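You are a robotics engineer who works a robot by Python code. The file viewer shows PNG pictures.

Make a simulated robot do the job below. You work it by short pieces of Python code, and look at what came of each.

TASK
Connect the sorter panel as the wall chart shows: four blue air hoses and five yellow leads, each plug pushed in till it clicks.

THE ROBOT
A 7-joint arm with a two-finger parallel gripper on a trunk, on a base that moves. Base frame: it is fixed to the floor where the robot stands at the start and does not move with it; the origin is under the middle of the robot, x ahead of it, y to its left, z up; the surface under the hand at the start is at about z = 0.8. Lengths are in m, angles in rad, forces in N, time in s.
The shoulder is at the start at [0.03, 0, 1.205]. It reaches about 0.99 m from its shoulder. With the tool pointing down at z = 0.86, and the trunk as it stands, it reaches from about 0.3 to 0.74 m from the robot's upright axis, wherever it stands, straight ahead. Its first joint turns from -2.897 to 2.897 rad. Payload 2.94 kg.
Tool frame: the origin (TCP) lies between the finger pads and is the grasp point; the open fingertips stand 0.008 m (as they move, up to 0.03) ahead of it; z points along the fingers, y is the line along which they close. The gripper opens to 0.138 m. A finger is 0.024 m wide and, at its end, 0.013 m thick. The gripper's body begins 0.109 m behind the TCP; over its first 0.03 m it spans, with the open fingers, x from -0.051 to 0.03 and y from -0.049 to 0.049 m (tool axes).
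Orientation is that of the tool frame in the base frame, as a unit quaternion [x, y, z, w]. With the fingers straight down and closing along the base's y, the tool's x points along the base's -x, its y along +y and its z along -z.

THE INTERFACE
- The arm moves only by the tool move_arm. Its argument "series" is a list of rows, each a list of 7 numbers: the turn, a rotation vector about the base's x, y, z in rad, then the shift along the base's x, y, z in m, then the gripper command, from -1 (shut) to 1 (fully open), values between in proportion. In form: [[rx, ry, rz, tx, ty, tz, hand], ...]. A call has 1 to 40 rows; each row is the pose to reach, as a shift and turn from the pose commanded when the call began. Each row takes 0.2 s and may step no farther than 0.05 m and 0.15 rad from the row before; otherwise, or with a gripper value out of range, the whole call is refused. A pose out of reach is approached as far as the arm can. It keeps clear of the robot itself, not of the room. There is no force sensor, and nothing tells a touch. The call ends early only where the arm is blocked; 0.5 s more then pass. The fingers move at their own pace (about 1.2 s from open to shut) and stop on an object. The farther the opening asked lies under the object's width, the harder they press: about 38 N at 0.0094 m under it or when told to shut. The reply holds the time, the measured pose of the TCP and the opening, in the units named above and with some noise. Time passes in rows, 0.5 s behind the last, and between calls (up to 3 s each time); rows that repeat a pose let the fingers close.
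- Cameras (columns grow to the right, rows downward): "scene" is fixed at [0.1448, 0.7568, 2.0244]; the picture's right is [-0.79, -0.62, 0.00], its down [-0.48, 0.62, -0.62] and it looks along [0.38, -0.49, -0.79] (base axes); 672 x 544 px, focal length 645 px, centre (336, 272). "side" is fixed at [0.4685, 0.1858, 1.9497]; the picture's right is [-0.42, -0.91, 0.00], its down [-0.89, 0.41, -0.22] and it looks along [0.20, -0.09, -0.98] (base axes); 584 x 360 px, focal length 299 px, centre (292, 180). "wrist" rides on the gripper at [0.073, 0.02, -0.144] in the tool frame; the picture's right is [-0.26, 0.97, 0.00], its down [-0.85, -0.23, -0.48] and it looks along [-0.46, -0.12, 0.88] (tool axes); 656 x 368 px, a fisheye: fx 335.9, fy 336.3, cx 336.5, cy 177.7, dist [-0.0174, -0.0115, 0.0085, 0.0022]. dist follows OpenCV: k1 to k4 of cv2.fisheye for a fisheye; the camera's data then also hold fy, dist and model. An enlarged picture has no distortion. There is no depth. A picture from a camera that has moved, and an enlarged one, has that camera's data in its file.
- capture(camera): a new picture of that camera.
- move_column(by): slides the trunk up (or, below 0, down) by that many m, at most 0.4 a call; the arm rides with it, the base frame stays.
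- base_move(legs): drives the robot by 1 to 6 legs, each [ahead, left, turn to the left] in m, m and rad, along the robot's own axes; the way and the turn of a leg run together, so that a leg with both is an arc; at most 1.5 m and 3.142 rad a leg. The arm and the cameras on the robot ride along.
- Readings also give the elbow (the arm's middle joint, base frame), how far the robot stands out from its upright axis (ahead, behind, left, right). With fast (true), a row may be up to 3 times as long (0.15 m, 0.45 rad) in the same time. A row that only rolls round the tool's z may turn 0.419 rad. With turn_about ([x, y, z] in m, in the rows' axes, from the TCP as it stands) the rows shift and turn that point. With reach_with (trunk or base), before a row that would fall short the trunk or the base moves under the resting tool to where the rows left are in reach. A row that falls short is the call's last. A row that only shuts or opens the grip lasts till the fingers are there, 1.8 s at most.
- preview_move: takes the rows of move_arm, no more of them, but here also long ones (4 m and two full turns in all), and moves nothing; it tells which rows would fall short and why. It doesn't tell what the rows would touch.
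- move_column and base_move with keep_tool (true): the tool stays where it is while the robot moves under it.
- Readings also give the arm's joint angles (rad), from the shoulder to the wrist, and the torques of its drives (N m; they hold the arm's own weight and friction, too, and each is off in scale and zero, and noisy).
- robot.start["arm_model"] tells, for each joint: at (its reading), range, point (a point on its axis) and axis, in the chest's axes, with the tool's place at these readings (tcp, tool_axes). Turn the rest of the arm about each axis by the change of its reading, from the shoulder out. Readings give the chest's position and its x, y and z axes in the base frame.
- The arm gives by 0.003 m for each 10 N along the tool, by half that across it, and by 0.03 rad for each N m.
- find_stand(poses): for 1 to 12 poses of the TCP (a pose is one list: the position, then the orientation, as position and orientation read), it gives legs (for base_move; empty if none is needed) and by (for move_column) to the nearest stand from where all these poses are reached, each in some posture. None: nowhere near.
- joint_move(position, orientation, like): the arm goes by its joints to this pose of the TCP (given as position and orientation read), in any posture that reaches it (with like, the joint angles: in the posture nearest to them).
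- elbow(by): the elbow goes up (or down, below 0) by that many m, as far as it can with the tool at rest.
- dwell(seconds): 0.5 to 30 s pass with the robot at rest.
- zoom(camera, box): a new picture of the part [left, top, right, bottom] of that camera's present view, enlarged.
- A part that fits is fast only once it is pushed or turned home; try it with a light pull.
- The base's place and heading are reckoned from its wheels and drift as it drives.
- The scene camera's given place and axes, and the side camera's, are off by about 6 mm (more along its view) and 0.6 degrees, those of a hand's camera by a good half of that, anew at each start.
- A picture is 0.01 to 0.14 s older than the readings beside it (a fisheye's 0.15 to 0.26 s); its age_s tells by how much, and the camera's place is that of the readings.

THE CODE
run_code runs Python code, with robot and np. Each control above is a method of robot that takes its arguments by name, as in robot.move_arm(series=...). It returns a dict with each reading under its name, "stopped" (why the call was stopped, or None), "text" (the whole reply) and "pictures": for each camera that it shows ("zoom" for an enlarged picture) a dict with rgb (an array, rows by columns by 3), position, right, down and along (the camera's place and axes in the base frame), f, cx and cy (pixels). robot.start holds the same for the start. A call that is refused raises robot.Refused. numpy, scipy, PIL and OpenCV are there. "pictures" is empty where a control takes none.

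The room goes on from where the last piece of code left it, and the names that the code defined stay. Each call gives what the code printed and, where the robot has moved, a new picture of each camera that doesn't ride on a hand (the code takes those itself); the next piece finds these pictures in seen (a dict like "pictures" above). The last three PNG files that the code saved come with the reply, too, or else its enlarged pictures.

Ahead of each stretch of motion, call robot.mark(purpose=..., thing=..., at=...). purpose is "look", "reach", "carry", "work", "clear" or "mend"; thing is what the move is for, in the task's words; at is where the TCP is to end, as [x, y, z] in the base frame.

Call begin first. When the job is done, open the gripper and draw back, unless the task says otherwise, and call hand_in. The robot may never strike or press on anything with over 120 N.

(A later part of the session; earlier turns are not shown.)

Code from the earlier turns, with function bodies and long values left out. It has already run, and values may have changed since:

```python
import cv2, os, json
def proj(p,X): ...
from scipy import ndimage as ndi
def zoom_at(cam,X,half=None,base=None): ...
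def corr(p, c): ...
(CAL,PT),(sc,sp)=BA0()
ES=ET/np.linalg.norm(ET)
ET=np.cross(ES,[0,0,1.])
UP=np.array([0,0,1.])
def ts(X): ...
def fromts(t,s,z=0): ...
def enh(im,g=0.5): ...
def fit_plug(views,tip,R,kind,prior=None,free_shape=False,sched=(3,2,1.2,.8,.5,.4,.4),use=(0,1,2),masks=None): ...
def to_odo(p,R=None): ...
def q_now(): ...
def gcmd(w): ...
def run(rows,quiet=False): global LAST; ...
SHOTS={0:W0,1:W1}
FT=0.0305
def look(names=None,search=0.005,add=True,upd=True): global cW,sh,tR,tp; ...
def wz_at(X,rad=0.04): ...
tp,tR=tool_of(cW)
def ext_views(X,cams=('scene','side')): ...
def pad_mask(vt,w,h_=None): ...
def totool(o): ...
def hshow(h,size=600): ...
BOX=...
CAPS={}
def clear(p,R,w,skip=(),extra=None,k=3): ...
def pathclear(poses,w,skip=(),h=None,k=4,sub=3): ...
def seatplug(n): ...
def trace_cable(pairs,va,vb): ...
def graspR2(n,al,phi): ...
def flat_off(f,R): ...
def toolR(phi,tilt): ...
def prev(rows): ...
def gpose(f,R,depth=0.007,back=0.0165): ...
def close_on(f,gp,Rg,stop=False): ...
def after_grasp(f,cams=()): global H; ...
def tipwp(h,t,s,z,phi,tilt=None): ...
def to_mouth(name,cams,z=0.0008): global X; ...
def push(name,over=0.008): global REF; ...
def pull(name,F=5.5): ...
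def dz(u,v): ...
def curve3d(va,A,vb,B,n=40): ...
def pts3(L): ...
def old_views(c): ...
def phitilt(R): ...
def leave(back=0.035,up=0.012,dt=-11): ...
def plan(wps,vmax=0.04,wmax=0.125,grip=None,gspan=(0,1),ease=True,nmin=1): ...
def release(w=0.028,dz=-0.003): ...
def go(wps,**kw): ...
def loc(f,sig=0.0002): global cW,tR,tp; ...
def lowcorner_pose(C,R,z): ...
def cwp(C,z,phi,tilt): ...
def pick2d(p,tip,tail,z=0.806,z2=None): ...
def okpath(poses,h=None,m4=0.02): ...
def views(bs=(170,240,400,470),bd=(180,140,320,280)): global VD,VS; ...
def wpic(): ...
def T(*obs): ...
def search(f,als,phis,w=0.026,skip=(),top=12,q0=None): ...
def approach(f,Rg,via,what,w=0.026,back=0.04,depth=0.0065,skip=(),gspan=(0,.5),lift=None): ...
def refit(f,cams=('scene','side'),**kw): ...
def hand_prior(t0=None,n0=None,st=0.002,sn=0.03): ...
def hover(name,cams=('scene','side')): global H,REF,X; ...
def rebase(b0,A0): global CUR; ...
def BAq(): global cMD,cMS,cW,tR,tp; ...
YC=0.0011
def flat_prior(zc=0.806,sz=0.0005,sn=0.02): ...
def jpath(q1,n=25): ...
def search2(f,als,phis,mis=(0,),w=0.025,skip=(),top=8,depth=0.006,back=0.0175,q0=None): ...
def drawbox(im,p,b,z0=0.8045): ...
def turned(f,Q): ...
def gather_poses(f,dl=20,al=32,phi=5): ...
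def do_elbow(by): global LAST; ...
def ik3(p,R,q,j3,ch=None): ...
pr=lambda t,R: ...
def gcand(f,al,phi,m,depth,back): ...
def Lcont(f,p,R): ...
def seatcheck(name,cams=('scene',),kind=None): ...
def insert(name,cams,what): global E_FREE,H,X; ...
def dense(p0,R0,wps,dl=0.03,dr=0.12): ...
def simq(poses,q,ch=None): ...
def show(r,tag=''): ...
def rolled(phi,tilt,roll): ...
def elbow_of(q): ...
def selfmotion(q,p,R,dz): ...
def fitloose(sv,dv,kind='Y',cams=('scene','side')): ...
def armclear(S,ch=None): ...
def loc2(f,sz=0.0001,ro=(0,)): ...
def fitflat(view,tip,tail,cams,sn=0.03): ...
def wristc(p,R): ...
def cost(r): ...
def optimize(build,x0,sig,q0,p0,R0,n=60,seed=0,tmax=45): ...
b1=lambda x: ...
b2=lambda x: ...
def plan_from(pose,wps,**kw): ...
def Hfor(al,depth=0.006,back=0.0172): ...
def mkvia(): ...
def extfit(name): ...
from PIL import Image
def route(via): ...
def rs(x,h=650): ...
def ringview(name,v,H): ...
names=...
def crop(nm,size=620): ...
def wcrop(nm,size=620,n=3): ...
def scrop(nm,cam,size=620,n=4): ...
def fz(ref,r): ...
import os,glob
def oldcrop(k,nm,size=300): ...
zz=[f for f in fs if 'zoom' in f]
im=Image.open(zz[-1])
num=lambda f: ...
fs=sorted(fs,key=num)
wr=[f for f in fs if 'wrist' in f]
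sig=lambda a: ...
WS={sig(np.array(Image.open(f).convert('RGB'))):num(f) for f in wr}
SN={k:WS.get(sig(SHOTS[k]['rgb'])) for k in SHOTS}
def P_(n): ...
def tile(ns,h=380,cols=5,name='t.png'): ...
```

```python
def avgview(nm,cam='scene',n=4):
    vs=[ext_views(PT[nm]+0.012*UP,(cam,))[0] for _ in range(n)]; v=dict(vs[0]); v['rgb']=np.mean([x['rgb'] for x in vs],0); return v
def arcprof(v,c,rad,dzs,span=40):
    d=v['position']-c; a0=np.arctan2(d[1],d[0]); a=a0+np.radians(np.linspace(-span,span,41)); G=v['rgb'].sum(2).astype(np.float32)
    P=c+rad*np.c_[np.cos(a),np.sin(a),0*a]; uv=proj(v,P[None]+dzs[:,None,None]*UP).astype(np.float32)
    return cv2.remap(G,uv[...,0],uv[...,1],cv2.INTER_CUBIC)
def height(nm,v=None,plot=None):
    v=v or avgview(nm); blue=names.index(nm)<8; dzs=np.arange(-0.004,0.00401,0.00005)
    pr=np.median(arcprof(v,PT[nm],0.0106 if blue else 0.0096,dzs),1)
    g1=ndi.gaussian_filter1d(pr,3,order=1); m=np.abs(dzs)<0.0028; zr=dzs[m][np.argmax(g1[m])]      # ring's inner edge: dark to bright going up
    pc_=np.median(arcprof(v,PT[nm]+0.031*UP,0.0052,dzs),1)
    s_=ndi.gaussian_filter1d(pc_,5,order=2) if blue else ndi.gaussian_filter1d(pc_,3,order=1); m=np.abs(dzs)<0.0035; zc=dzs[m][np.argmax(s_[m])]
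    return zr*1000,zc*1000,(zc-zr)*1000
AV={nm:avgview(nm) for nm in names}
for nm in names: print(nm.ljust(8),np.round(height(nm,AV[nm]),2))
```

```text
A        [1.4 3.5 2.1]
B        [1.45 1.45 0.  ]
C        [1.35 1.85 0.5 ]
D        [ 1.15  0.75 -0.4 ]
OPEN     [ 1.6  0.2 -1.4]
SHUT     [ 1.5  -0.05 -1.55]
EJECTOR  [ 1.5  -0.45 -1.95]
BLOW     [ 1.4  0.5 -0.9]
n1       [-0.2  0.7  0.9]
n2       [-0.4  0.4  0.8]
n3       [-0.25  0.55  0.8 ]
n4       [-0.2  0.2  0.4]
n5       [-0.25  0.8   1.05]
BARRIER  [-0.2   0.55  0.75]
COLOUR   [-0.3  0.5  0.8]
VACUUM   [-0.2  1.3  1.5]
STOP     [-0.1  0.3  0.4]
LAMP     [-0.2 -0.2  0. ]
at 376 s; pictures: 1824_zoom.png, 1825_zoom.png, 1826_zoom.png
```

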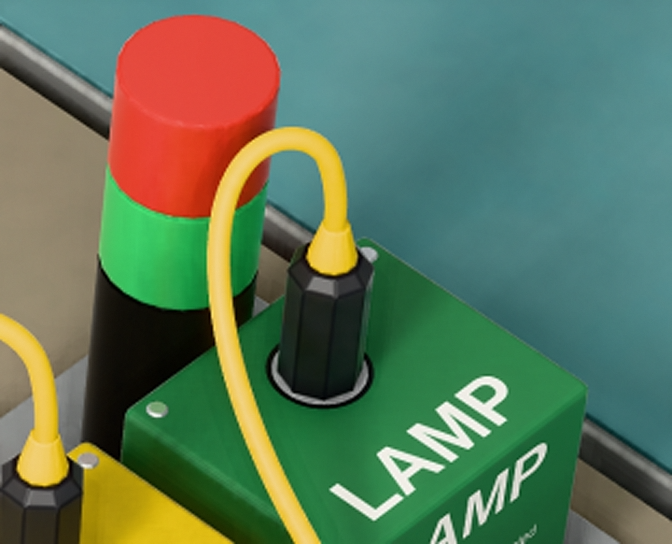

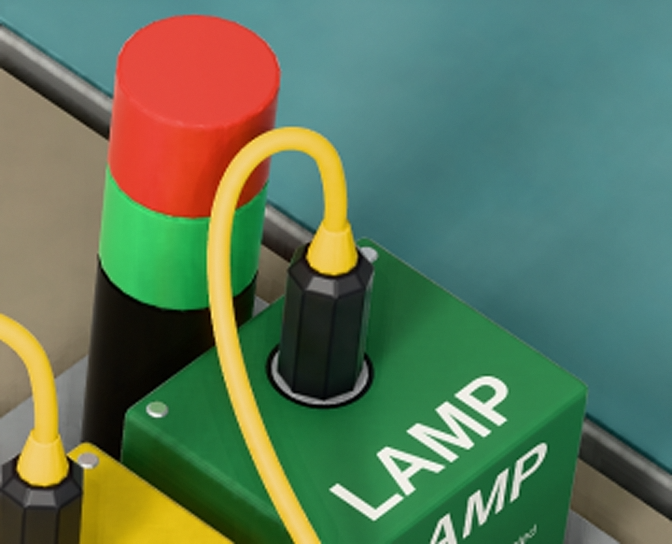

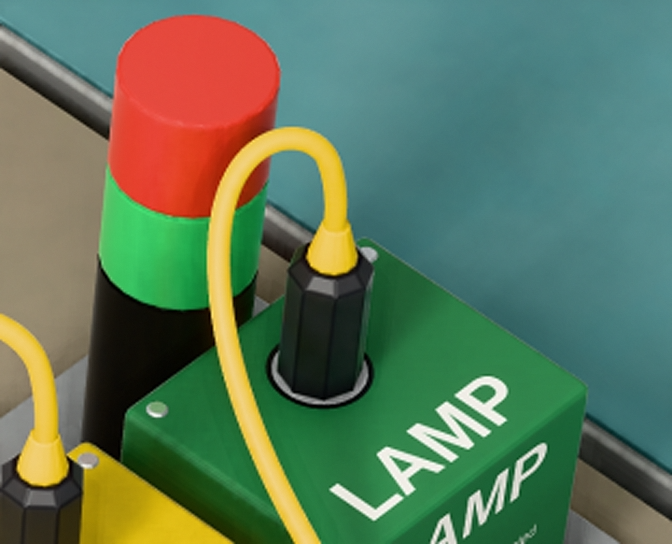

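```python
def gap(nm,v):
    blue=names.index(nm)<8; c=PT[nm]; d=v['position']-c; a0=np.arctan2(d[1],d[0]); a=a0+np.radians(np.linspace(-45,45,61)); G=v['rgb'].sum(2).astype(np.float32)
    dzs=np.arange(-0.004,0.00401,0.00005); ap=0.0078 if blue else 0.0077; best=None
    for th in np.radians(np.arange(0,45,2.5)):
        rr=ap/np.cos((a-th+np.pi/8)%(np.pi/4)-np.pi/8); P=c+rr[:,None]*np.c_[np.cos(a),np.sin(a),0*a]; uv=proj(v,P[None]+dzs[:,None,None]*UP).astype(np.float32)
        pr=cv2.remap(G,uv[...,0],uv[...,1],cv2.INTER_CUBIC); s_=ndi.gaussian_filter1d(pr,4,axis=0,order=2) if blue else -ndi.gaussian_filter1d(pr,4,axis=0,order=1)
        s_=np.mean(np.sort(s_,1)[:,10:-10],1); m=(dzs>-0.0016); k=np.argmax(s_[m])
        if best is None or s_[m][k]>best[0]: best=(s_[m][k],dzs[m][k],th)
    return best[1]*1000,np.degrees(best[2]),best[0]
for nm in names:
    zr=height(nm,AV[nm])[0]; g_=gap(nm,AV[nm]); print(nm.ljust(8),'edge',np.round(g_,2),'ring',round(zr,2),'gap rel',round(g_[0]-zr+(1.4 if names.index(nm)<8 else -0.2),2))
def cropv(nm,size=380,mm=30):
    v=AV[nm]; ppm=v['f']/((PT[nm]-v['position'])@v['along'])/1000; c=proj(v,PT[nm]+0.003*UP); s=size/(mm*ppm)
    return cv2.warpAffine(enh(v['rgb'].astype(np.uint8),0.7),np.array([[s,0,size/2-s*c[0]],[0,s,size/2-s*c[1]]]),(size,size),flags=cv2.INTER_CUBIC)
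L=[cropv(n_) for n_ in names[8:]+names[:8]]+[np.zeros((380,380,3),np.uint8)]*2
Image.fromarray(np.vstack([np.hstack(L[i:i+5]) for i in range(0,20,5)])).save('all.png')
```

```text
A        edge [ 1.15 30.    0.24] ring 1.4 gap rel 1.15
B        edge [ 0.05 30.    0.32] ring 1.45 gap rel 0.0
C        edge [ 0.2  12.5   0.52] ring 1.35 gap rel 0.25
D        edge [-0.1  27.5   0.52] ring 1.15 gap rel 0.15
OPEN     edge [-0.1  20.    0.48] ring 1.6 gap rel -0.3
SHUT     edge [-0.15  5.    0.55] ring 1.5 gap rel -0.25
EJECTOR  edge [-0.25 17.5   0.58] ring 1.5 gap rel -0.35
BLOW     edge [ 0.05 25.    0.66] ring 1.4 gap rel 0.05
n1       edge [-0.15 20.   22.62] ring -0.2 gap rel -0.15
n2       edge [-0.25 20.   17.88] ring -0.4 gap rel -0.05
n3       edge [-0.1  35.   12.96] ring -0.25 gap rel -0.05
n4       edge [-0.3   5.   16.39] ring -0.2 gap rel -0.3
n5       edge [-0.   15.   17.03] ring -0.25 gap rel 0.05
BARRIER  edge [-0.2  32.5  20.68] ring -0.2 gap rel -0.2
COLOUR   edge [-0.4 35.  17.6] ring -0.3 gap rel -0.3
VACUUM   edge [ 0.9  15.    9.47] ring -0.2 gap rel 0.9
STOP     edge [-0.25 35.   18.1 ] ring -0.1 gap rel -0.35
LAMP     edge [-0.4  17.5  21.12] ring -0.2 gap rel -0.4
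at 376 s; pictures: all.png
```

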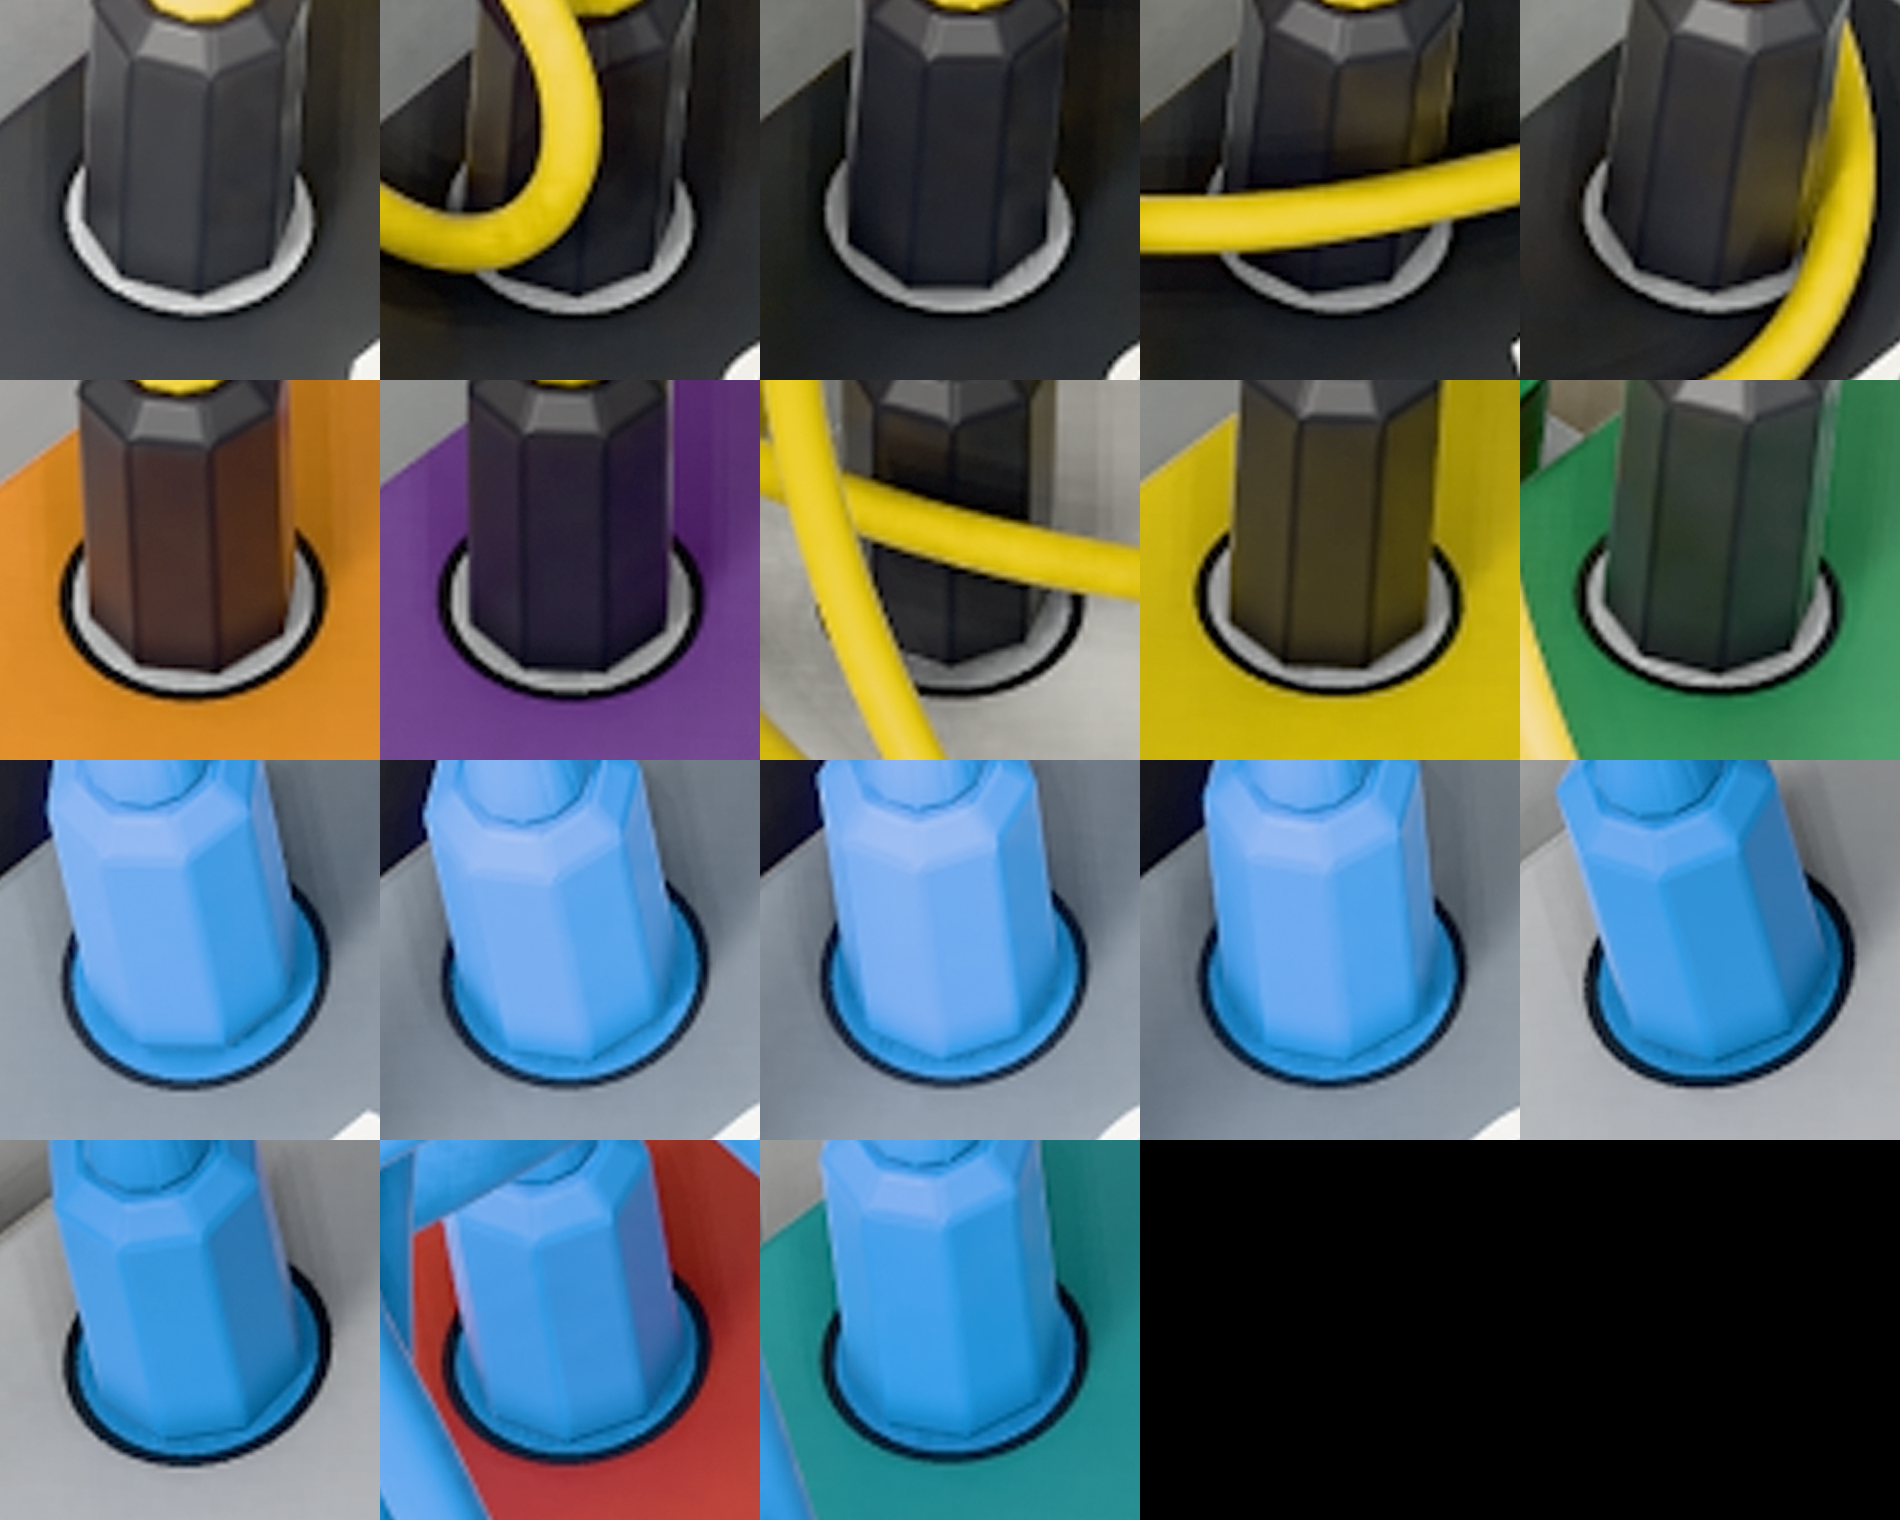

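```python
c0=PT['VACUUM']+0.025*UP
def big(v,c,mm=200,size=900):
    ppm=v['f']/((c-v['position'])@v['along'])/1000; u=proj(v,c); s=size/(mm*ppm); Mx=np.array([[s,0,size/2-s*u[0]],[0,s,size/2-s*u[1]]])
    w=dict(v); w['rgb']=cv2.warpAffine(v['rgb'],Mx,(size,size),flags=cv2.INTER_CUBIC); w['f']=v['f']*s; w['cx']=v['cx']*s+Mx[0,2]; w['cy']=v['cy']*s+Mx[1,2]; w.pop('FY',None); return w
V1=big(corr(zoom_at('scene',c0,half=54),CAL['scene']),c0); V2=big(corr(zoom_at('side',c0,half=45),CAL['side']),c0); V3=big(wz_at(c0,0.10),c0)
for i,v in enumerate((V1,V2,V3)): Image.fromarray(v['rgb']).save('v%d.png'%(i+1))
```

```text
at 376 s; pictures: v1.png, v2.png, v3.png
```

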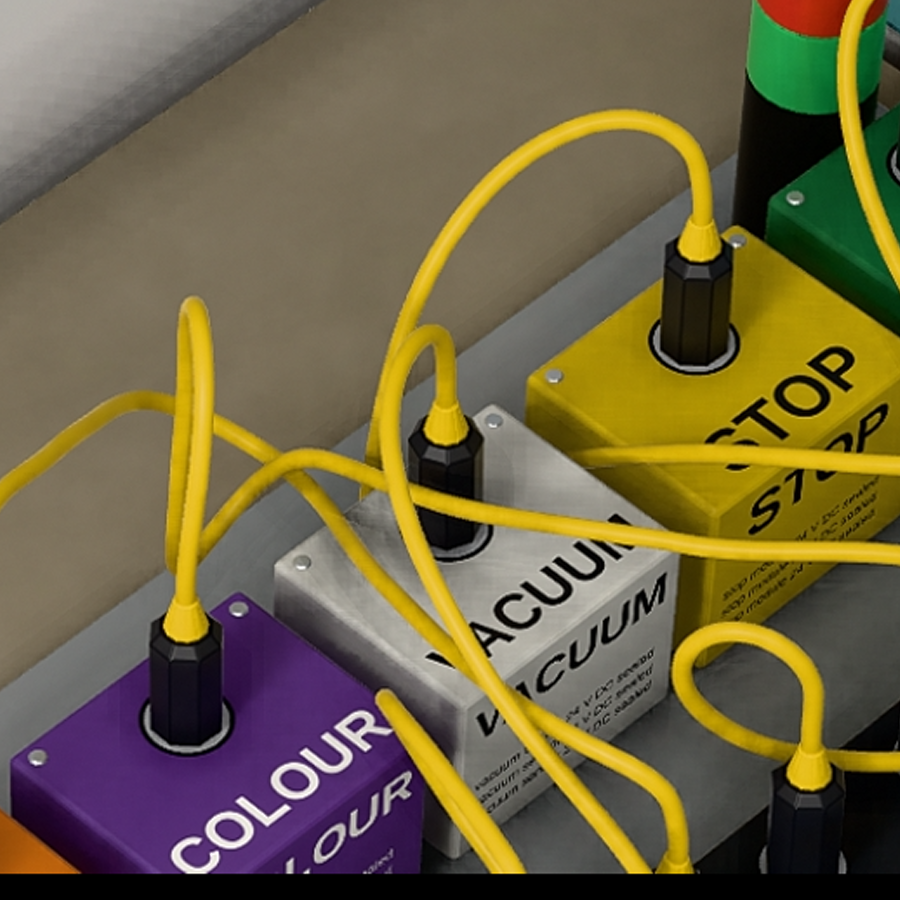

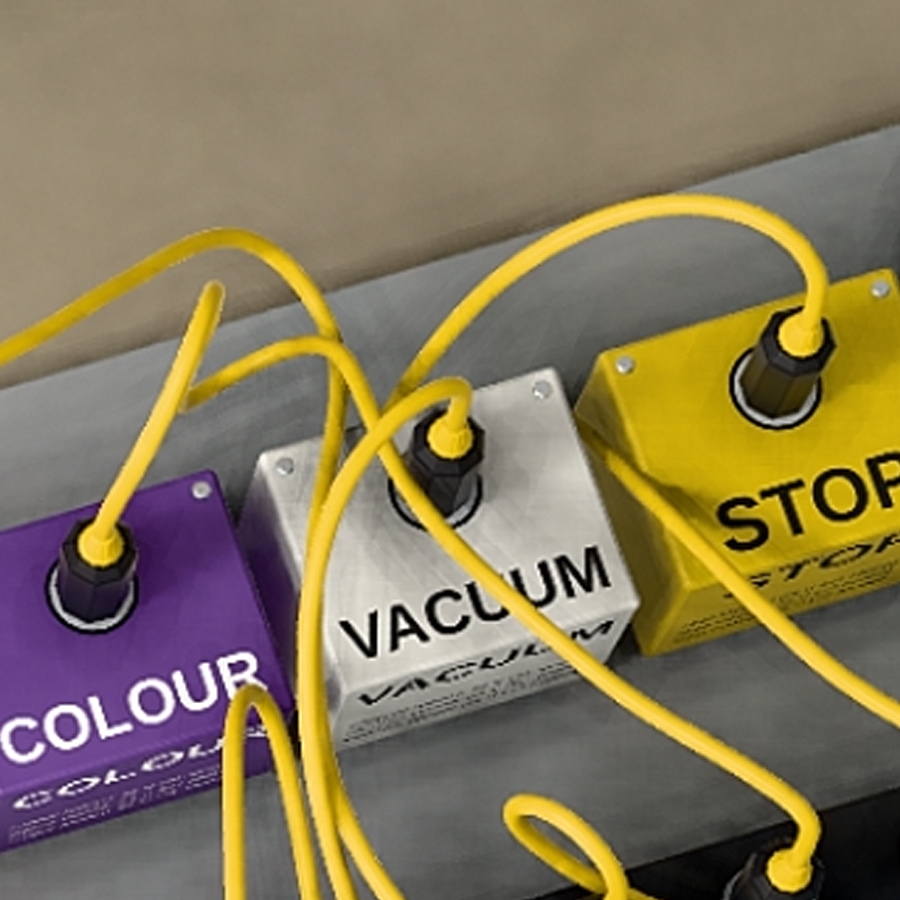

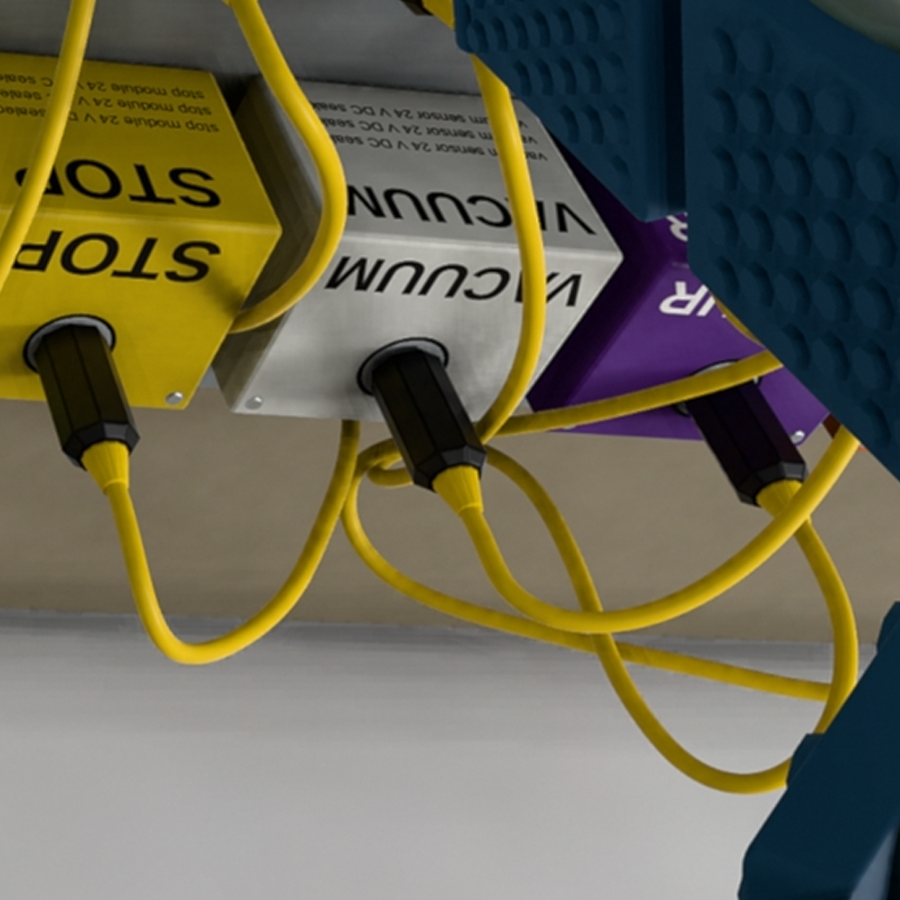

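```python
def pc3(C): print([(int(round(a*1000)),int(round(b*1000)),int(round(p[2]*1000))) for p in C for a,b in [ts(p)]])
C2=curve3d(V1,[(900,552),(750,548),(650,540),(550,523),(480,510),(410,490),(360,472),(315,459),(280,468),(240,497),(205,545)],V2,[(745,768),(700,740),(620,690),(550,630),(480,570),(420,505),(375,425),(345,360),(310,345),(260,358),(190,403)]); pc3(C2)
C3=curve3d(V1,[(446,405),(444,350),(428,333),(405,355),(393,420),(400,490),(425,570),(470,650),(530,730),(590,810),(635,870)],V2,[(455,425),(462,398),(445,388),(400,412),(355,460),(322,540),(310,640),(312,740),(325,830),(342,898)]); pc3(C3)
C5=curve3d(V1,[(702,220),(695,160),(660,127),(610,118),(540,145),(470,205),(420,290),(390,380),(370,470)],V2,[(815,310),(812,265),(770,222),(690,204),(600,220),(520,265),(450,325),(402,395)]); pc3(C5)
C5f=curve3d(V1,[(900,462),(800,460),(700,455),(620,455),(575,462)],V2,[(880,706),(830,670),(750,590),(680,520),(620,470),(580,425)]); pc3(C5f)
im=V3['rgb'].copy()
for C in (C2,C3,C5,C5f):
    for u in proj(V3,C): cv2.circle(im,(int(u[0]),int(u[1])),4,(255,0,0),-1)
Image.fromarray(im).save('v3.png')
c1=fromts(.70,-.13,.895); U1=big(corr(zoom_at('scene',c1,half=54),CAL['scene']),c1); U2=big(corr(zoom_at('side',c1,half=45),CAL['side']),c1); Image.fromarray(np.hstack([U1['rgb'],U2['rgb']])).save('u.png')
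c2=PT['A']+0.06*UP+0.03*ET-0.03*ES; A1=big(corr(zoom_at('scene',c2,half=70),CAL['scene']),c2,220); A2=big(corr(zoom_at('side',c2,half=50),CAL['side']),c2,220); Image.fromarray(np.hstack([A1['rgb'],A2['rgb']])).save('a.png')
```

```text
[(655, -52, 899), (660, -50, 897), (669, -42, 895), (679, -35, 894), (688, -30, 892), (700, -24, 889), (711, -18, 888), (721, -13, 887), (731, -9, 885), (744, -6, 882), (759, -5, 876), (775, -6, 868), (787, -4, 859), (793, 5, 850), (794, 14, 844), (784, 28, 861)]
[(751, -17, 901), (751, -14, 916), (749, -3, 930), (745, 6, 927), (734, 19, 941), (728, 25, 939), (723, 28, 929), (718, 30, 920), (708, 33, 913), (699, 36, 910), (690, 38, 908), (680, 40, 906), (669, 41, 902), (660, 41, 895), (657, 37, 881), (658, 31, 862)]
[(752, -102, 897), (751, -97, 914), (757, -96, 921), (764, -91, 924), (770, -84, 926), (775, -77, 922), (778, -69, 919), (780, -61, 915), (782, -54, 908), (781, -46, 904), (781, -39, 895), (782, -36, 882), (786, -36, 865), (787, -35, 850), (783, -28, 846), (774, -18, 858)]
[(667, -81, 895), (670, -79, 895), (674, -77, 893), (680, -75, 890), (686, -74, 887), (692, -73, 883), (699, -71, 879), (705, -70, 876), (711, -68, 873), (718, -67, 870), (724, -65, 866), (729, -63, 864), (735, -61, 861), (741, -59, 856), (748, -59, 850), (753, -59, 847)]
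at 376 s; pictures: v3.png, u.png, a.png
```

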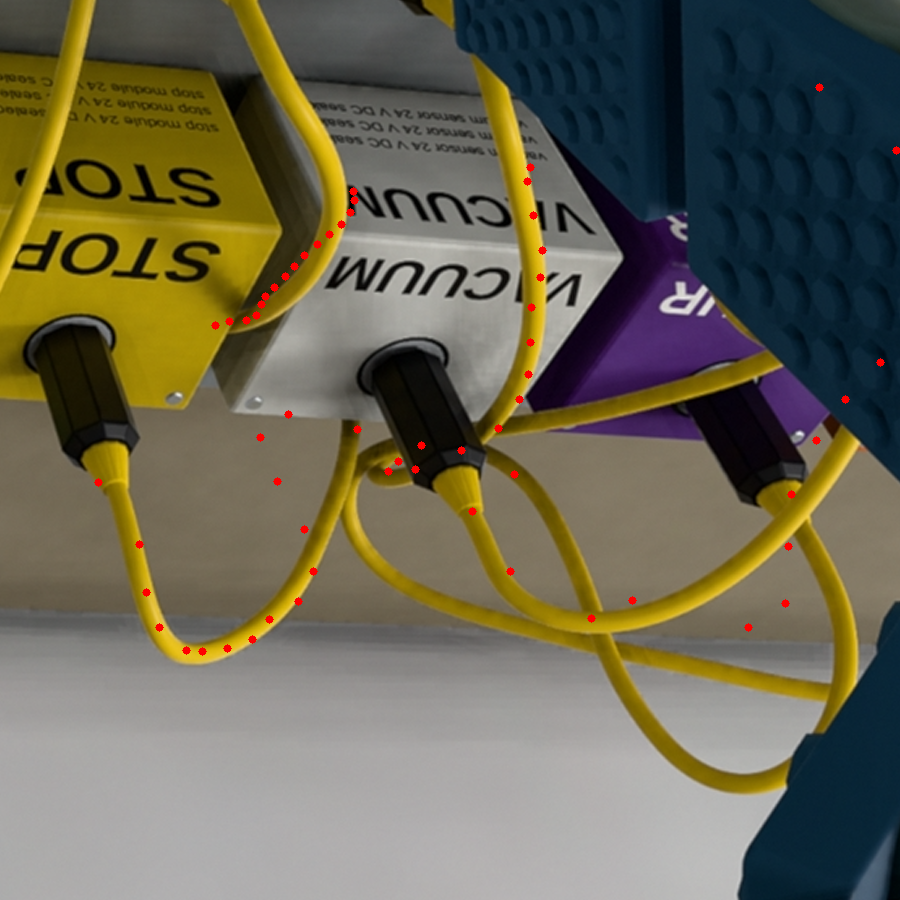

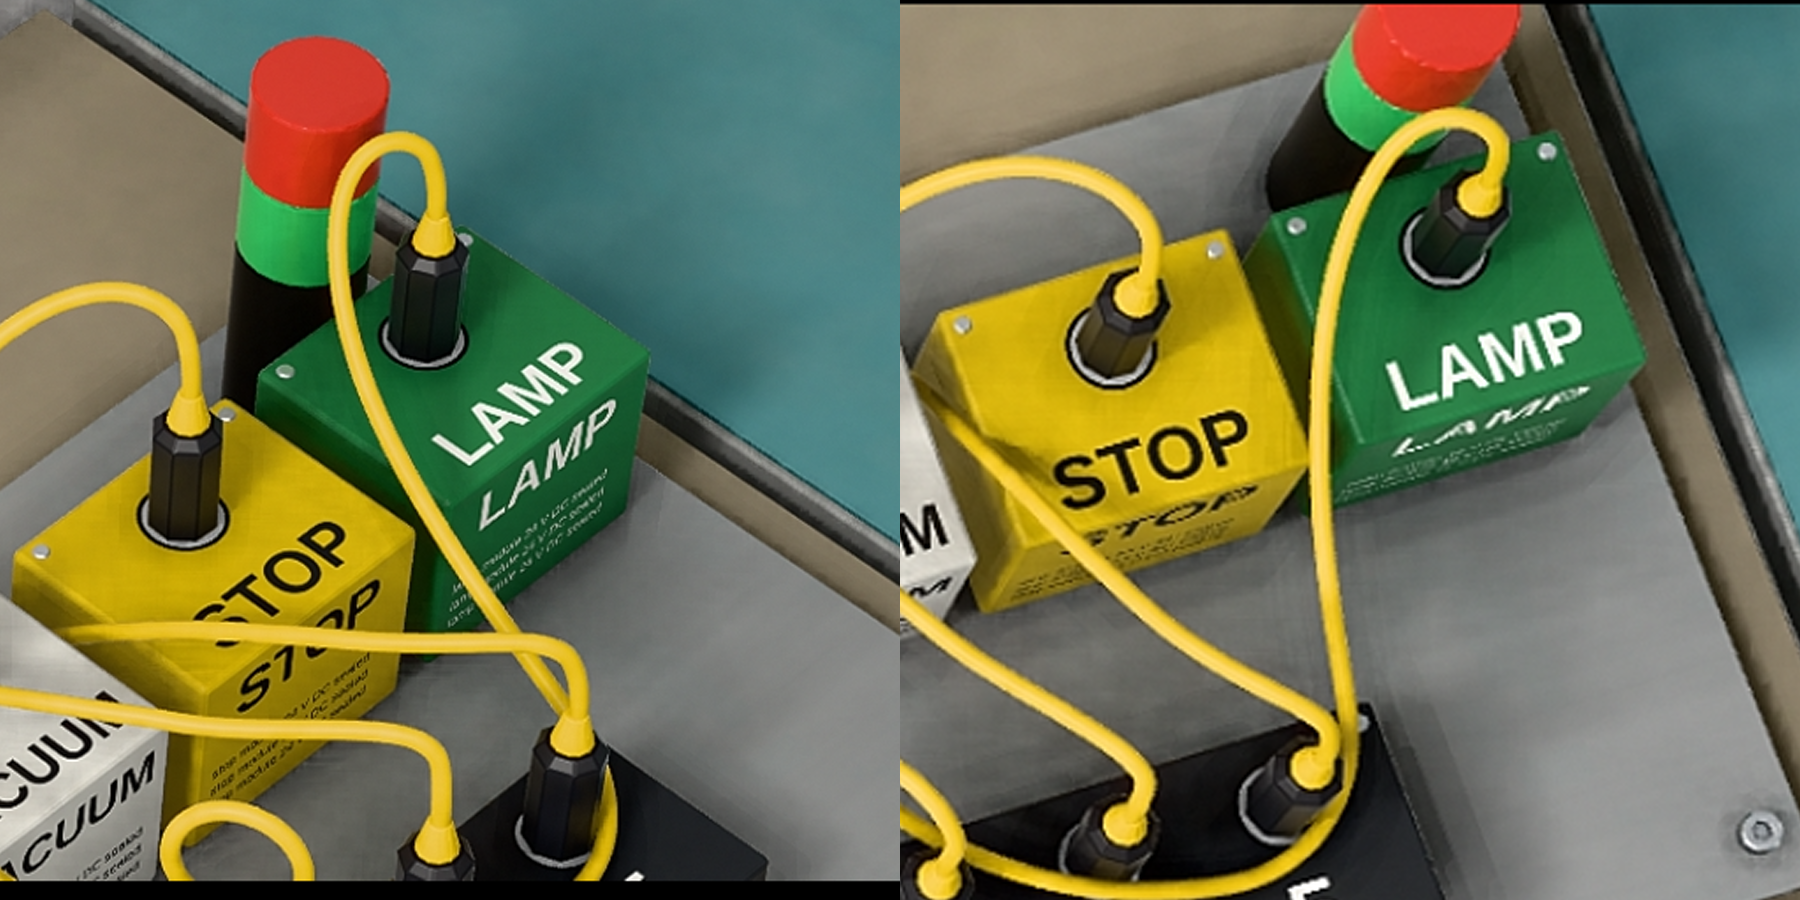

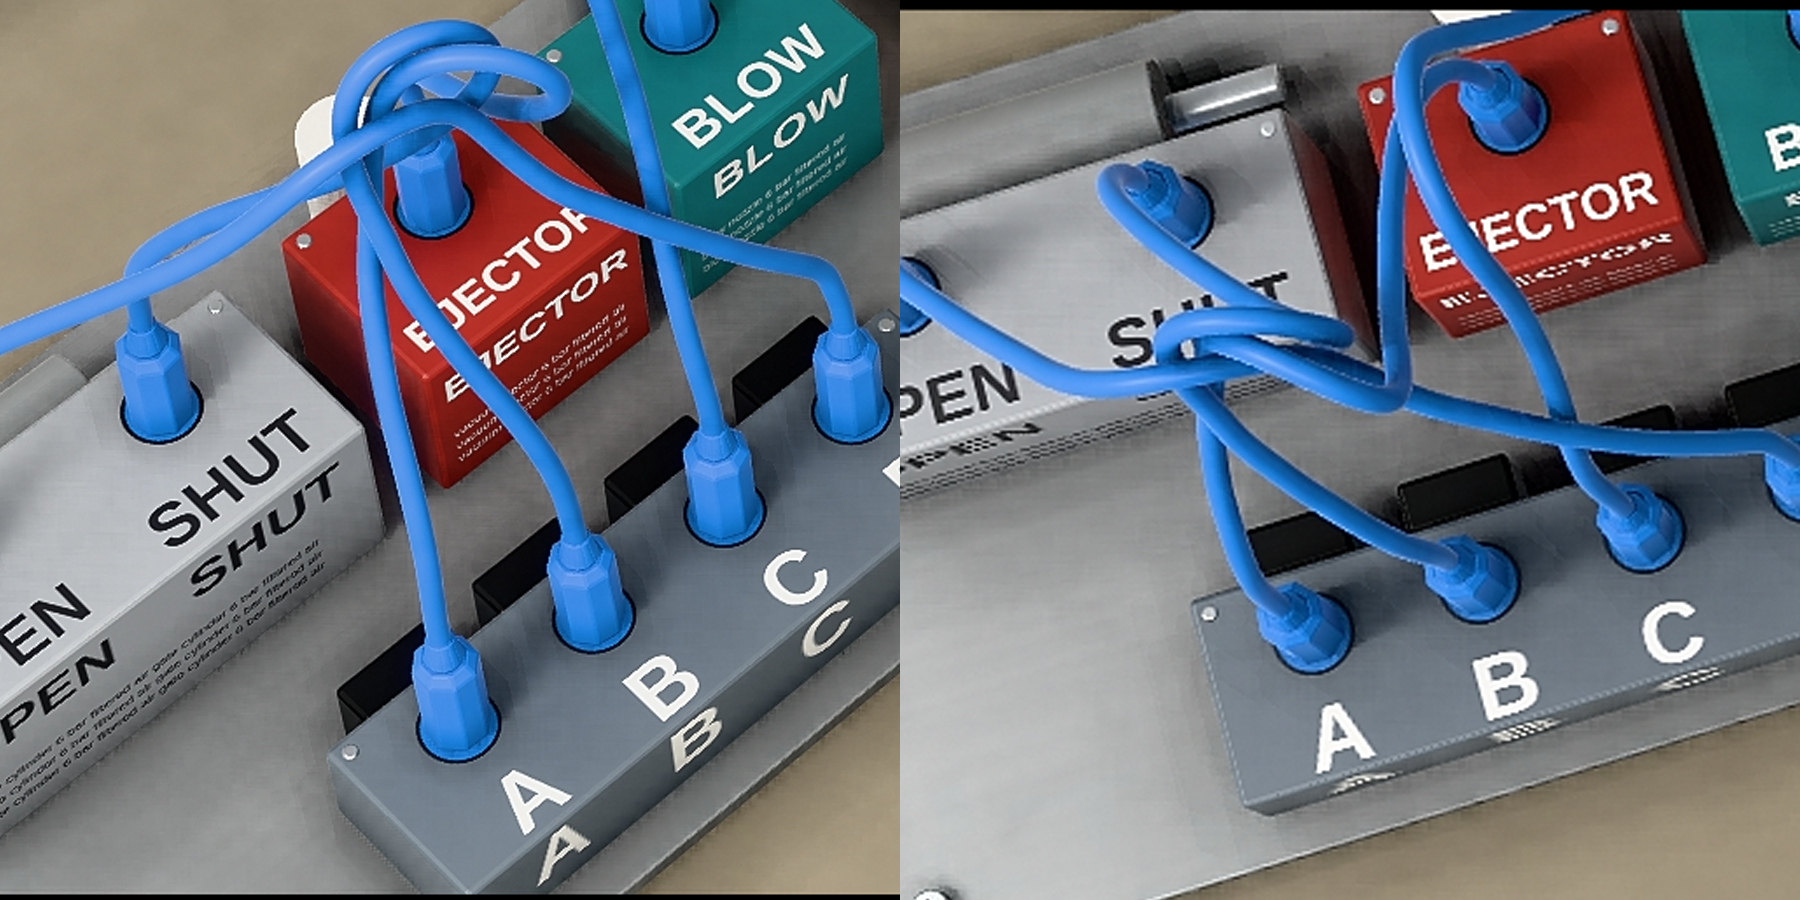

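```python
CL=curve3d(U1,[(437,215),(435,170),(415,143),(385,142),(352,180),(339,260),(352,360),(400,470),(470,580),(530,660),(570,710)],U2,[(590,180),(597,145),(575,120),(535,122),(480,170),(440,270),(420,400),(420,520),(435,640),(448,720),(450,770)]); pc3(CL)
CA=curve3d(A1,[(438,640),(425,560),(400,460),(375,350),(368,260),(372,170),(385,95),(430,62),(500,55),(555,75),(560,100)],A2,[(385,610),(345,580),(322,520),(312,460),(310,400),(300,360),(310,345),(360,360),(430,388),(490,400),(503,380)]); pc3(CA)
CB=curve3d(A1,[(575,540),(555,470),(510,410),(440,330),(385,240),(350,170),(345,110),(375,55),(440,30),(490,45)],A2,[(555,560),(500,535),(440,500),(370,460),(310,410),(272,375),(268,340),(310,318),(390,320),(445,338)]); pc3(CB)
F_=lambda L:np.array([fromts(a/1000,b/1000,c/1000) for a,b,c in L])
CAPS['d2']=(np.r_[F_([(640,-62,872),(643,-60,893)]),C2[:-3]],0.0022); CAPS['d2b']=(F_([(787,-4,859),(798,13,865),(790,30,903),(786,29,938),(772,34,967),(755,50,967),(750,58,946),(750,62,900)]),0.004)
CAPS['d3']=(F_([(749,-17,899),(750,-15,916),(749,-4,929),(743,8,932),(730,21,929),(716,30,921),(699,36,911),(680,40,906),(660,41,895),(640,38,875)]),0.003)
CAPS['d5']=(np.r_[C5[:11],F_([(785,-32,880),(790,-25,850)])],0.003); CAPS['d5f']=(np.r_[F_([(640,-106,872),(645,-100,893)]),C5f],0.003); CAPS['d4L']=(CL,0.003)
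CAPS['d4']=(F_([(639,-18,872),(642,-19,893),(660,-12,900),(668,-12,880),(650,-28,860),(628,-55,852),(625,-95,850),(640,-118,855)]),0.004)
CAPS['cA']=(CA,0.004); CAPS['cB']=(CB,0.004)
def regrip(nm,phi,tilt,hz=0.0125,d=-0.003):
    R=toolR(phi,tilt); L=-np.cos(np.radians(phi))*ET+np.sin(np.radians(phi))*ES
    return PT[nm]+hz*UP-d*L-R@np.array([0,YC,FT]),R
for nm,phs in (('VACUUM',(-107,-90,-80,-70,-62,-50)),('A',(-45,-30,-20,-10,0,10))):
    for ph in phs:
        for ti in (20,30,44):
            p_,R_=regrip(nm,ph,ti); print(nm,ph,ti,clear(p_,R_,0.022,skip=('P'+nm,nm,'MA'),k=3),'reach',np.linalg.norm(p_-0.272*R_[:,2]-fromts(.04,.013,1.205)).round(3))
print(BOX.keys())
```

```text
[(749, -180, 902), (750, -177, 915), (757, -171, 922), (760, -163, 913), (758, -157, 903), (751, -151, 895), (745, -147, 886), (737, -144, 877), (724, -137, 876), (712, -133, 873), (699, -129, 869), (689, -126, 866), (676, -124, 862), (665, -124, 856), (652, -121, 856), (640, -110, 872)]
[(641, 428, 876), (641, 428, 897), (643, 427, 920), (647, 425, 937), (654, 422, 952), (661, 418, 968), (666, 414, 982), (669, 410, 999), (668, 407, 1019), (668, 402, 1038), (664, 395, 1054), (658, 388, 1059), (653, 381, 1059), (648, 375, 1056), (646, 369, 1046), (651, 365, 1028)]
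[(641, 385, 874), (641, 387, 893), (642, 390, 916), (646, 394, 935), (650, 399, 951), (654, 403, 967), (657, 406, 981), (661, 408, 997), (665, 410, 1014), (669, 411, 1029), (671, 408, 1043), (670, 403, 1055), (669, 393, 1059), (666, 385, 1058), (664, 378, 1052), (662, 373, 1045)]
VACUUM -107 20 [(-1.8, 'd2', 'finger'), (-0.3, 'd5', 'knuckle'), (5.7, 'd1', 'finger')] reach 0.754
VACUUM -107 30 [(-6.7, 'd5', 'knuckle'), (0.0, 'd2', 'finger'), (7.6, 'd1', 'finger')] reach 0.779
VACUUM -107 44 [(-10.0, 'd5', 'knuckle'), (2.7, 'd2', 'finger'), (9.1, 'd1', 'finger')] reach 0.815
VACUUM -90 20 [(-3.2, 'd5', 'knuckle'), (-0.5, 'd2', 'finger'), (8.0, 'd3', 'finger')] reach 0.725
VACUUM -90 30 [(-5.2, 'd5', 'knuckle'), (0.1, 'd2', 'finger'), (8.8, 'd3', 'finger')] reach 0.737
VACUUM -90 44 [(-12.5, 'd5', 'link'), (2.3, 'd2', 'finger'), (11.4, 'd3', 'finger')] reach 0.759
VACUUM -80 20 [(-2.0, 'd2', 'finger'), (-0.6, 'd5', 'knuckle'), (8.1, 'd3', 'finger')] reach 0.706
VACUUM -80 30 [(-2.1, 'd2', 'finger'), (-0.7, 'd5', 'knuckle'), (8.8, 'd3', 'finger')] reach 0.711
VACUUM -80 44 [(-7.0, 'd5', 'link'), (-0.9, 'd2', 'finger'), (11.4, 'd3', 'finger')] reach 0.724
VACUUM -70 20 [(-1.9, 'd2', 'finger'), (3.1, 'd5', 'knuckle'), (8.1, 'd3', 'finger')] reach 0.688
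VACUUM -70 30 [(-2.9, 'd2', 'finger'), (3.3, 'd5', 'knuckle'), (8.7, 'd3', 'finger')] reach 0.684
VACUUM -70 44 [(-2.2, 'd2', 'finger'), (-0.7, 'd5', 'link'), (11.3, 'd3', 'finger')] reach 0.687
VACUUM -62 20 [(-2.2, 'd2', 'finger'), (5.5, 'd5', 'knuckle'), (8.0, 'd3', 'finger')] reach 0.673
VACUUM -62 30 [(-1.3, 'd2', 'finger'), (5.8, 'd5', 'knuckle'), (8.7, 'd3', 'finger')] reach 0.663
VACUUM -62 44 [(-1.9, 'd2', 'finger'), (5.7, 'd5', 'link'), (11.3, 'd3', 'finger')] reach 0.658
VACUUM -50 20 [(-1.5, 'd2', 'finger'), (6.7, 'd1', 'finger'), (8.0, 'd3', 'finger')] reach 0.653
VACUUM -50 30 [(-1.5, 'd2', 'finger'), (7.5, 'd1', 'finger'), (8.7, 'd3', 'finger')] reach 0.632
VACUUM -50 44 [(-3.8, 'd2', 'knuckle'), (9.3, 'd1', 'finger'), (11.3, 'd3', 'finger')] reach 0.615
A -45 20 [(-14.0, 'c2', 'link'), (-11.5, 'cB', 'link'), (-9.2, 'c4', 'body')] reach 0.63
A -45 30 [(-14.1, 'c2', 'knuckle'), (-6.6, 'PB', 'knuckle'), (-6.4, 'cB', 'knuckle')] reach 0.586
A -45 44 [(-14.1, 'c2', 'knuckle'), (-11.1, 'PB', 'knuckle'), (-6.5, 'cB', 'knuckle')] reach 0.54
A -30 20 [(-14.2, 'c2', 'knuckle'), (-4.0, 'c4', 'body'), (-2.7, 'cB', 'link')] reach 0.628
A -30 30 [(-9.1, 'c2', 'knuckle'), (-1.3, 'PB', 'knuckle'), (-0.4, 'cB', 'knuckle')] reach 0.584
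A -30 44 [(-8.8, 'c2', 'knuckle'), (-1.8, 'PB', 'knuckle'), (-0.1, 'cB', 'knuckle')] reach 0.536
A -20 20 [(-10.8, 'c2', 'knuckle'), (-1.7, 'c4', 'box'), (2.4, 'cB', 'knuckle')] reach 0.631
A -20 30 [(-6.9, 'c2', 'knuckle'), (2.3, 'cB', 'knuckle'), (3.5, 'PB', 'knuckle')] reach 0.589
A -20 44 [(-3.7, 'c2', 'knuckle'), (3.9, 'PB', 'knuckle'), (5.3, 'cB', 'knuckle')] reach 0.544
A -10 20 [(-9.0, 'c2', 'box'), (-1.8, 'c4', 'box'), (4.0, 'cB', 'knuckle')] reach 0.638
A -10 30 [(-3.4, 'c2', 'knuckle'), (6.1, 'cB', 'knuckle'), (7.4, 'PB', 'knuckle')] reach 0.6
A -10 44 [(1.9, 'c2', 'knuckle'), (8.9, 'PB', 'knuckle'), (10.9, 'c1', 'finger')] reach 0.56
A 0 20 [(-10.4, 'c2', 'box'), (-0.4, 'c4', 'box'), (6.3, 'c1', 'finger')] reach 0.648
A 0 30 [(1.0, 'c2', 'knuckle'), (7.5, 'c1', 'finger'), (8.5, 'cA', 'finger')] reach 0.616
A 0 44 [(7.7, 'c2', 'knuckle'), (10.8, 'c1', 'finger'), (11.5, 'PB', 'finger')] reach 0.584
A 10 20 [(-10.7, 'c2', 'box'), (1.8, 'c4', 'box'), (6.3, 'c1', 'finger')] reach 0.661
A 10 30 [(5.8, 'c2', 'knuckle'), (7.4, 'c1', 'finger'), (8.8, 'cA', 'finger')] reach 0.636
A 10 44 [(10.7, 'c1', 'finger'), (11.1, 'PB', 'finger'), (11.9, 'cA', 'finger')] reach 0.612
dict_keys(['plate', 'OS', 'EJ', 'BL', 'MA', 'valves', 'MB', 'cyl', 'rod', 'BARRIER', 'COLOUR', 'VACUUM', 'STOP', 'LAMP'])
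at 376 s; pictures: none, as the robot has not moved
```

```python
for k in ('c1','c2'): 
    L,r_=CAPS[k]; CAPS[k]=(L[L@ET>0.69],r_) if (L@ET>0.69).sum()>1 else CAPS[k]
gp,Rg=regrip('VACUUM',-65,35,hz=0.014,d=-0.004); print(clear(gp,Rg,0.021,skip=('PVACUUM',),k=6))
pre=gp-0.035*Rg[:,2]; print(clear(pre,Rg,0.021,skip=('PVACUUM',),k=4))
rows,poses=plan([(gp-0.085*Rg[:,2]+0.01*UP,toolR(-62,32)),(pre,Rg)],grip=gcmd(0.021),gspan=(0,0.55)); pathclear(poses[4:],0.021,skip=('PVACUUM',),k=5); pathclear(poses[:5],0.138,k=3)
ok=okpath(poses+[(gp,Rg),(gp-0.013*UP,Rg)]); ok2=prev(rows); armclear(simq(poses+[(gp,Rg)],q_now())['S']); print([round(x[6],2) for x in rows])
```

```text
[(-1.2, 'd2', 'finger'), (6.2, 'd5', 'knuckle'), (8.0, 'VACUUM', 'finger'), (9.5, 'd3', 'finger'), (14.9, 'd1', 'finger'), (24.7, 'STOP', 'finger')]
[(10.4, 'd5', 'knuckle'), (16.1, 'd3', 'finger'), (16.9, 'd2', 'finger'), (26.5, 'PSTOP', 'knuckle')]
 clear [(10.4, 'd5', 'knuckle', 6), (16.1, 'd3', 'finger', 6), (16.9, 'd2', 'finger', 6), (26.5, 'PSTOP', 'knuckle', 6), (33.3, 'd5f', 'finger', 6)]
 clear [(54.4, 'd4L', 'finger', 4), (69.8, 'PLAMP', 'finger', 4), (73.5, 'tower', 'finger', 4)]
 rows 13 end J [ 0.1   1.32 -0.49  0.9  -1.92 -1.18  1.17] margin [2.75 0.74 1.68 0.87 0.75 0.76 1.55] err 0.0 max step 0.12
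 preview: every row is in reach
 arm clear (0.148, 'd4L', 12) elbow [ 0.39 -0.03] 1.27
[0.72, 0.44, 0.16, -0.12, -0.4, -0.68, -0.7, -0.7, -0.7, -0.7, -0.7]
at 376 s; pictures: scene, side
```

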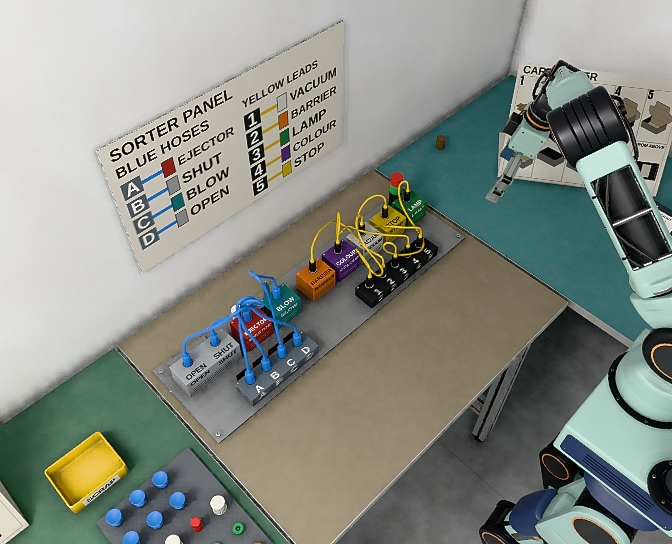

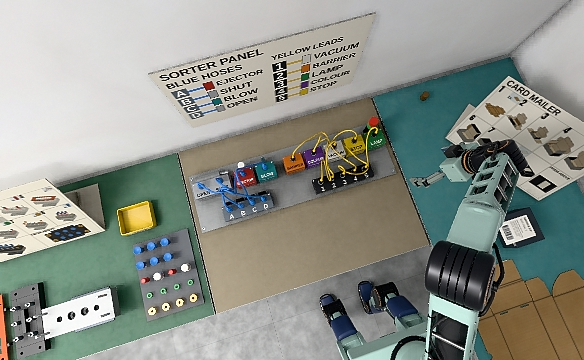

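```python
rows,poses=plan([(gp-0.085*Rg[:,2]+0.01*UP,toolR(-62,32)),(pre,Rg)],grip=gcmd(0.021),gspan=(0,0.3))
robot.mark(purpose='mend',thing='yellow lead plug in VACUUM, standing 1 mm proud: press it home again',at=list(map(float,to_odo(gp))))
r=run(rows); look(add=False); wpic()
def locplug(nm,kind,th):
    z=wz_at(PT[nm]+0.015*UP); t0=PT[nm]-0.012*UP; best=None
    for ro in (-10,0,10):
        y=np.array([np.cos(np.radians(th+ro)),np.sin(np.radians(th+ro)),0]); R0=np.array([-UP,y,np.cross(-UP,y)]).T
        g=fit_plug([z],t0,R0,kind,prior=lambda t,R:np.r_[(R[:,0]+UP)/0.005,(t[2]-t0[2])/0.0002],sched=(3,2,1.2,.8,.5,.4),masks=[pad_mask(totool(z),0.021)])
        if best is None or g['q'][0]>best['q'][0]: best=g
    best['vs']=[z]; d=best['tip']-t0; print(' seen minus known (t,s,z)',(ts(d)*1000).round(2),round(d[2]*1000,2),'along tool y',round(d@tR[:,1]*1000,2),best['q'],'flat',round(flat_off(best,tR))); hshow(best,700); return best
g=locplug('VACUUM','Y',15)
```

```text
t 378.5 rows 11 err mm [ 0.3  0.  -0.4] rot [ 0.006 -0.004 -0.003] w 0.0208 J [ 0.11  1.23 -0.52  0.97 -1.92 -1.24  1.15] tau [0.74, -23.01, -3.09, -5.12, 1.0, -0.22, 0.11] chest z 1.2058
shot 150 
 pnp [0. 0. 0. 0. 0. 0.] cost 0.0 true-cmd [ 0.4  2.  -0.7] [ 5.5 -5.3 -1.7]
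 seen minus known (t,s,z) [-2.3  -4.09] 0.34 along tool y 0.35 [0.25] flat -4
at 378 s; pictures: scene, side, w.png, sheet.png
```

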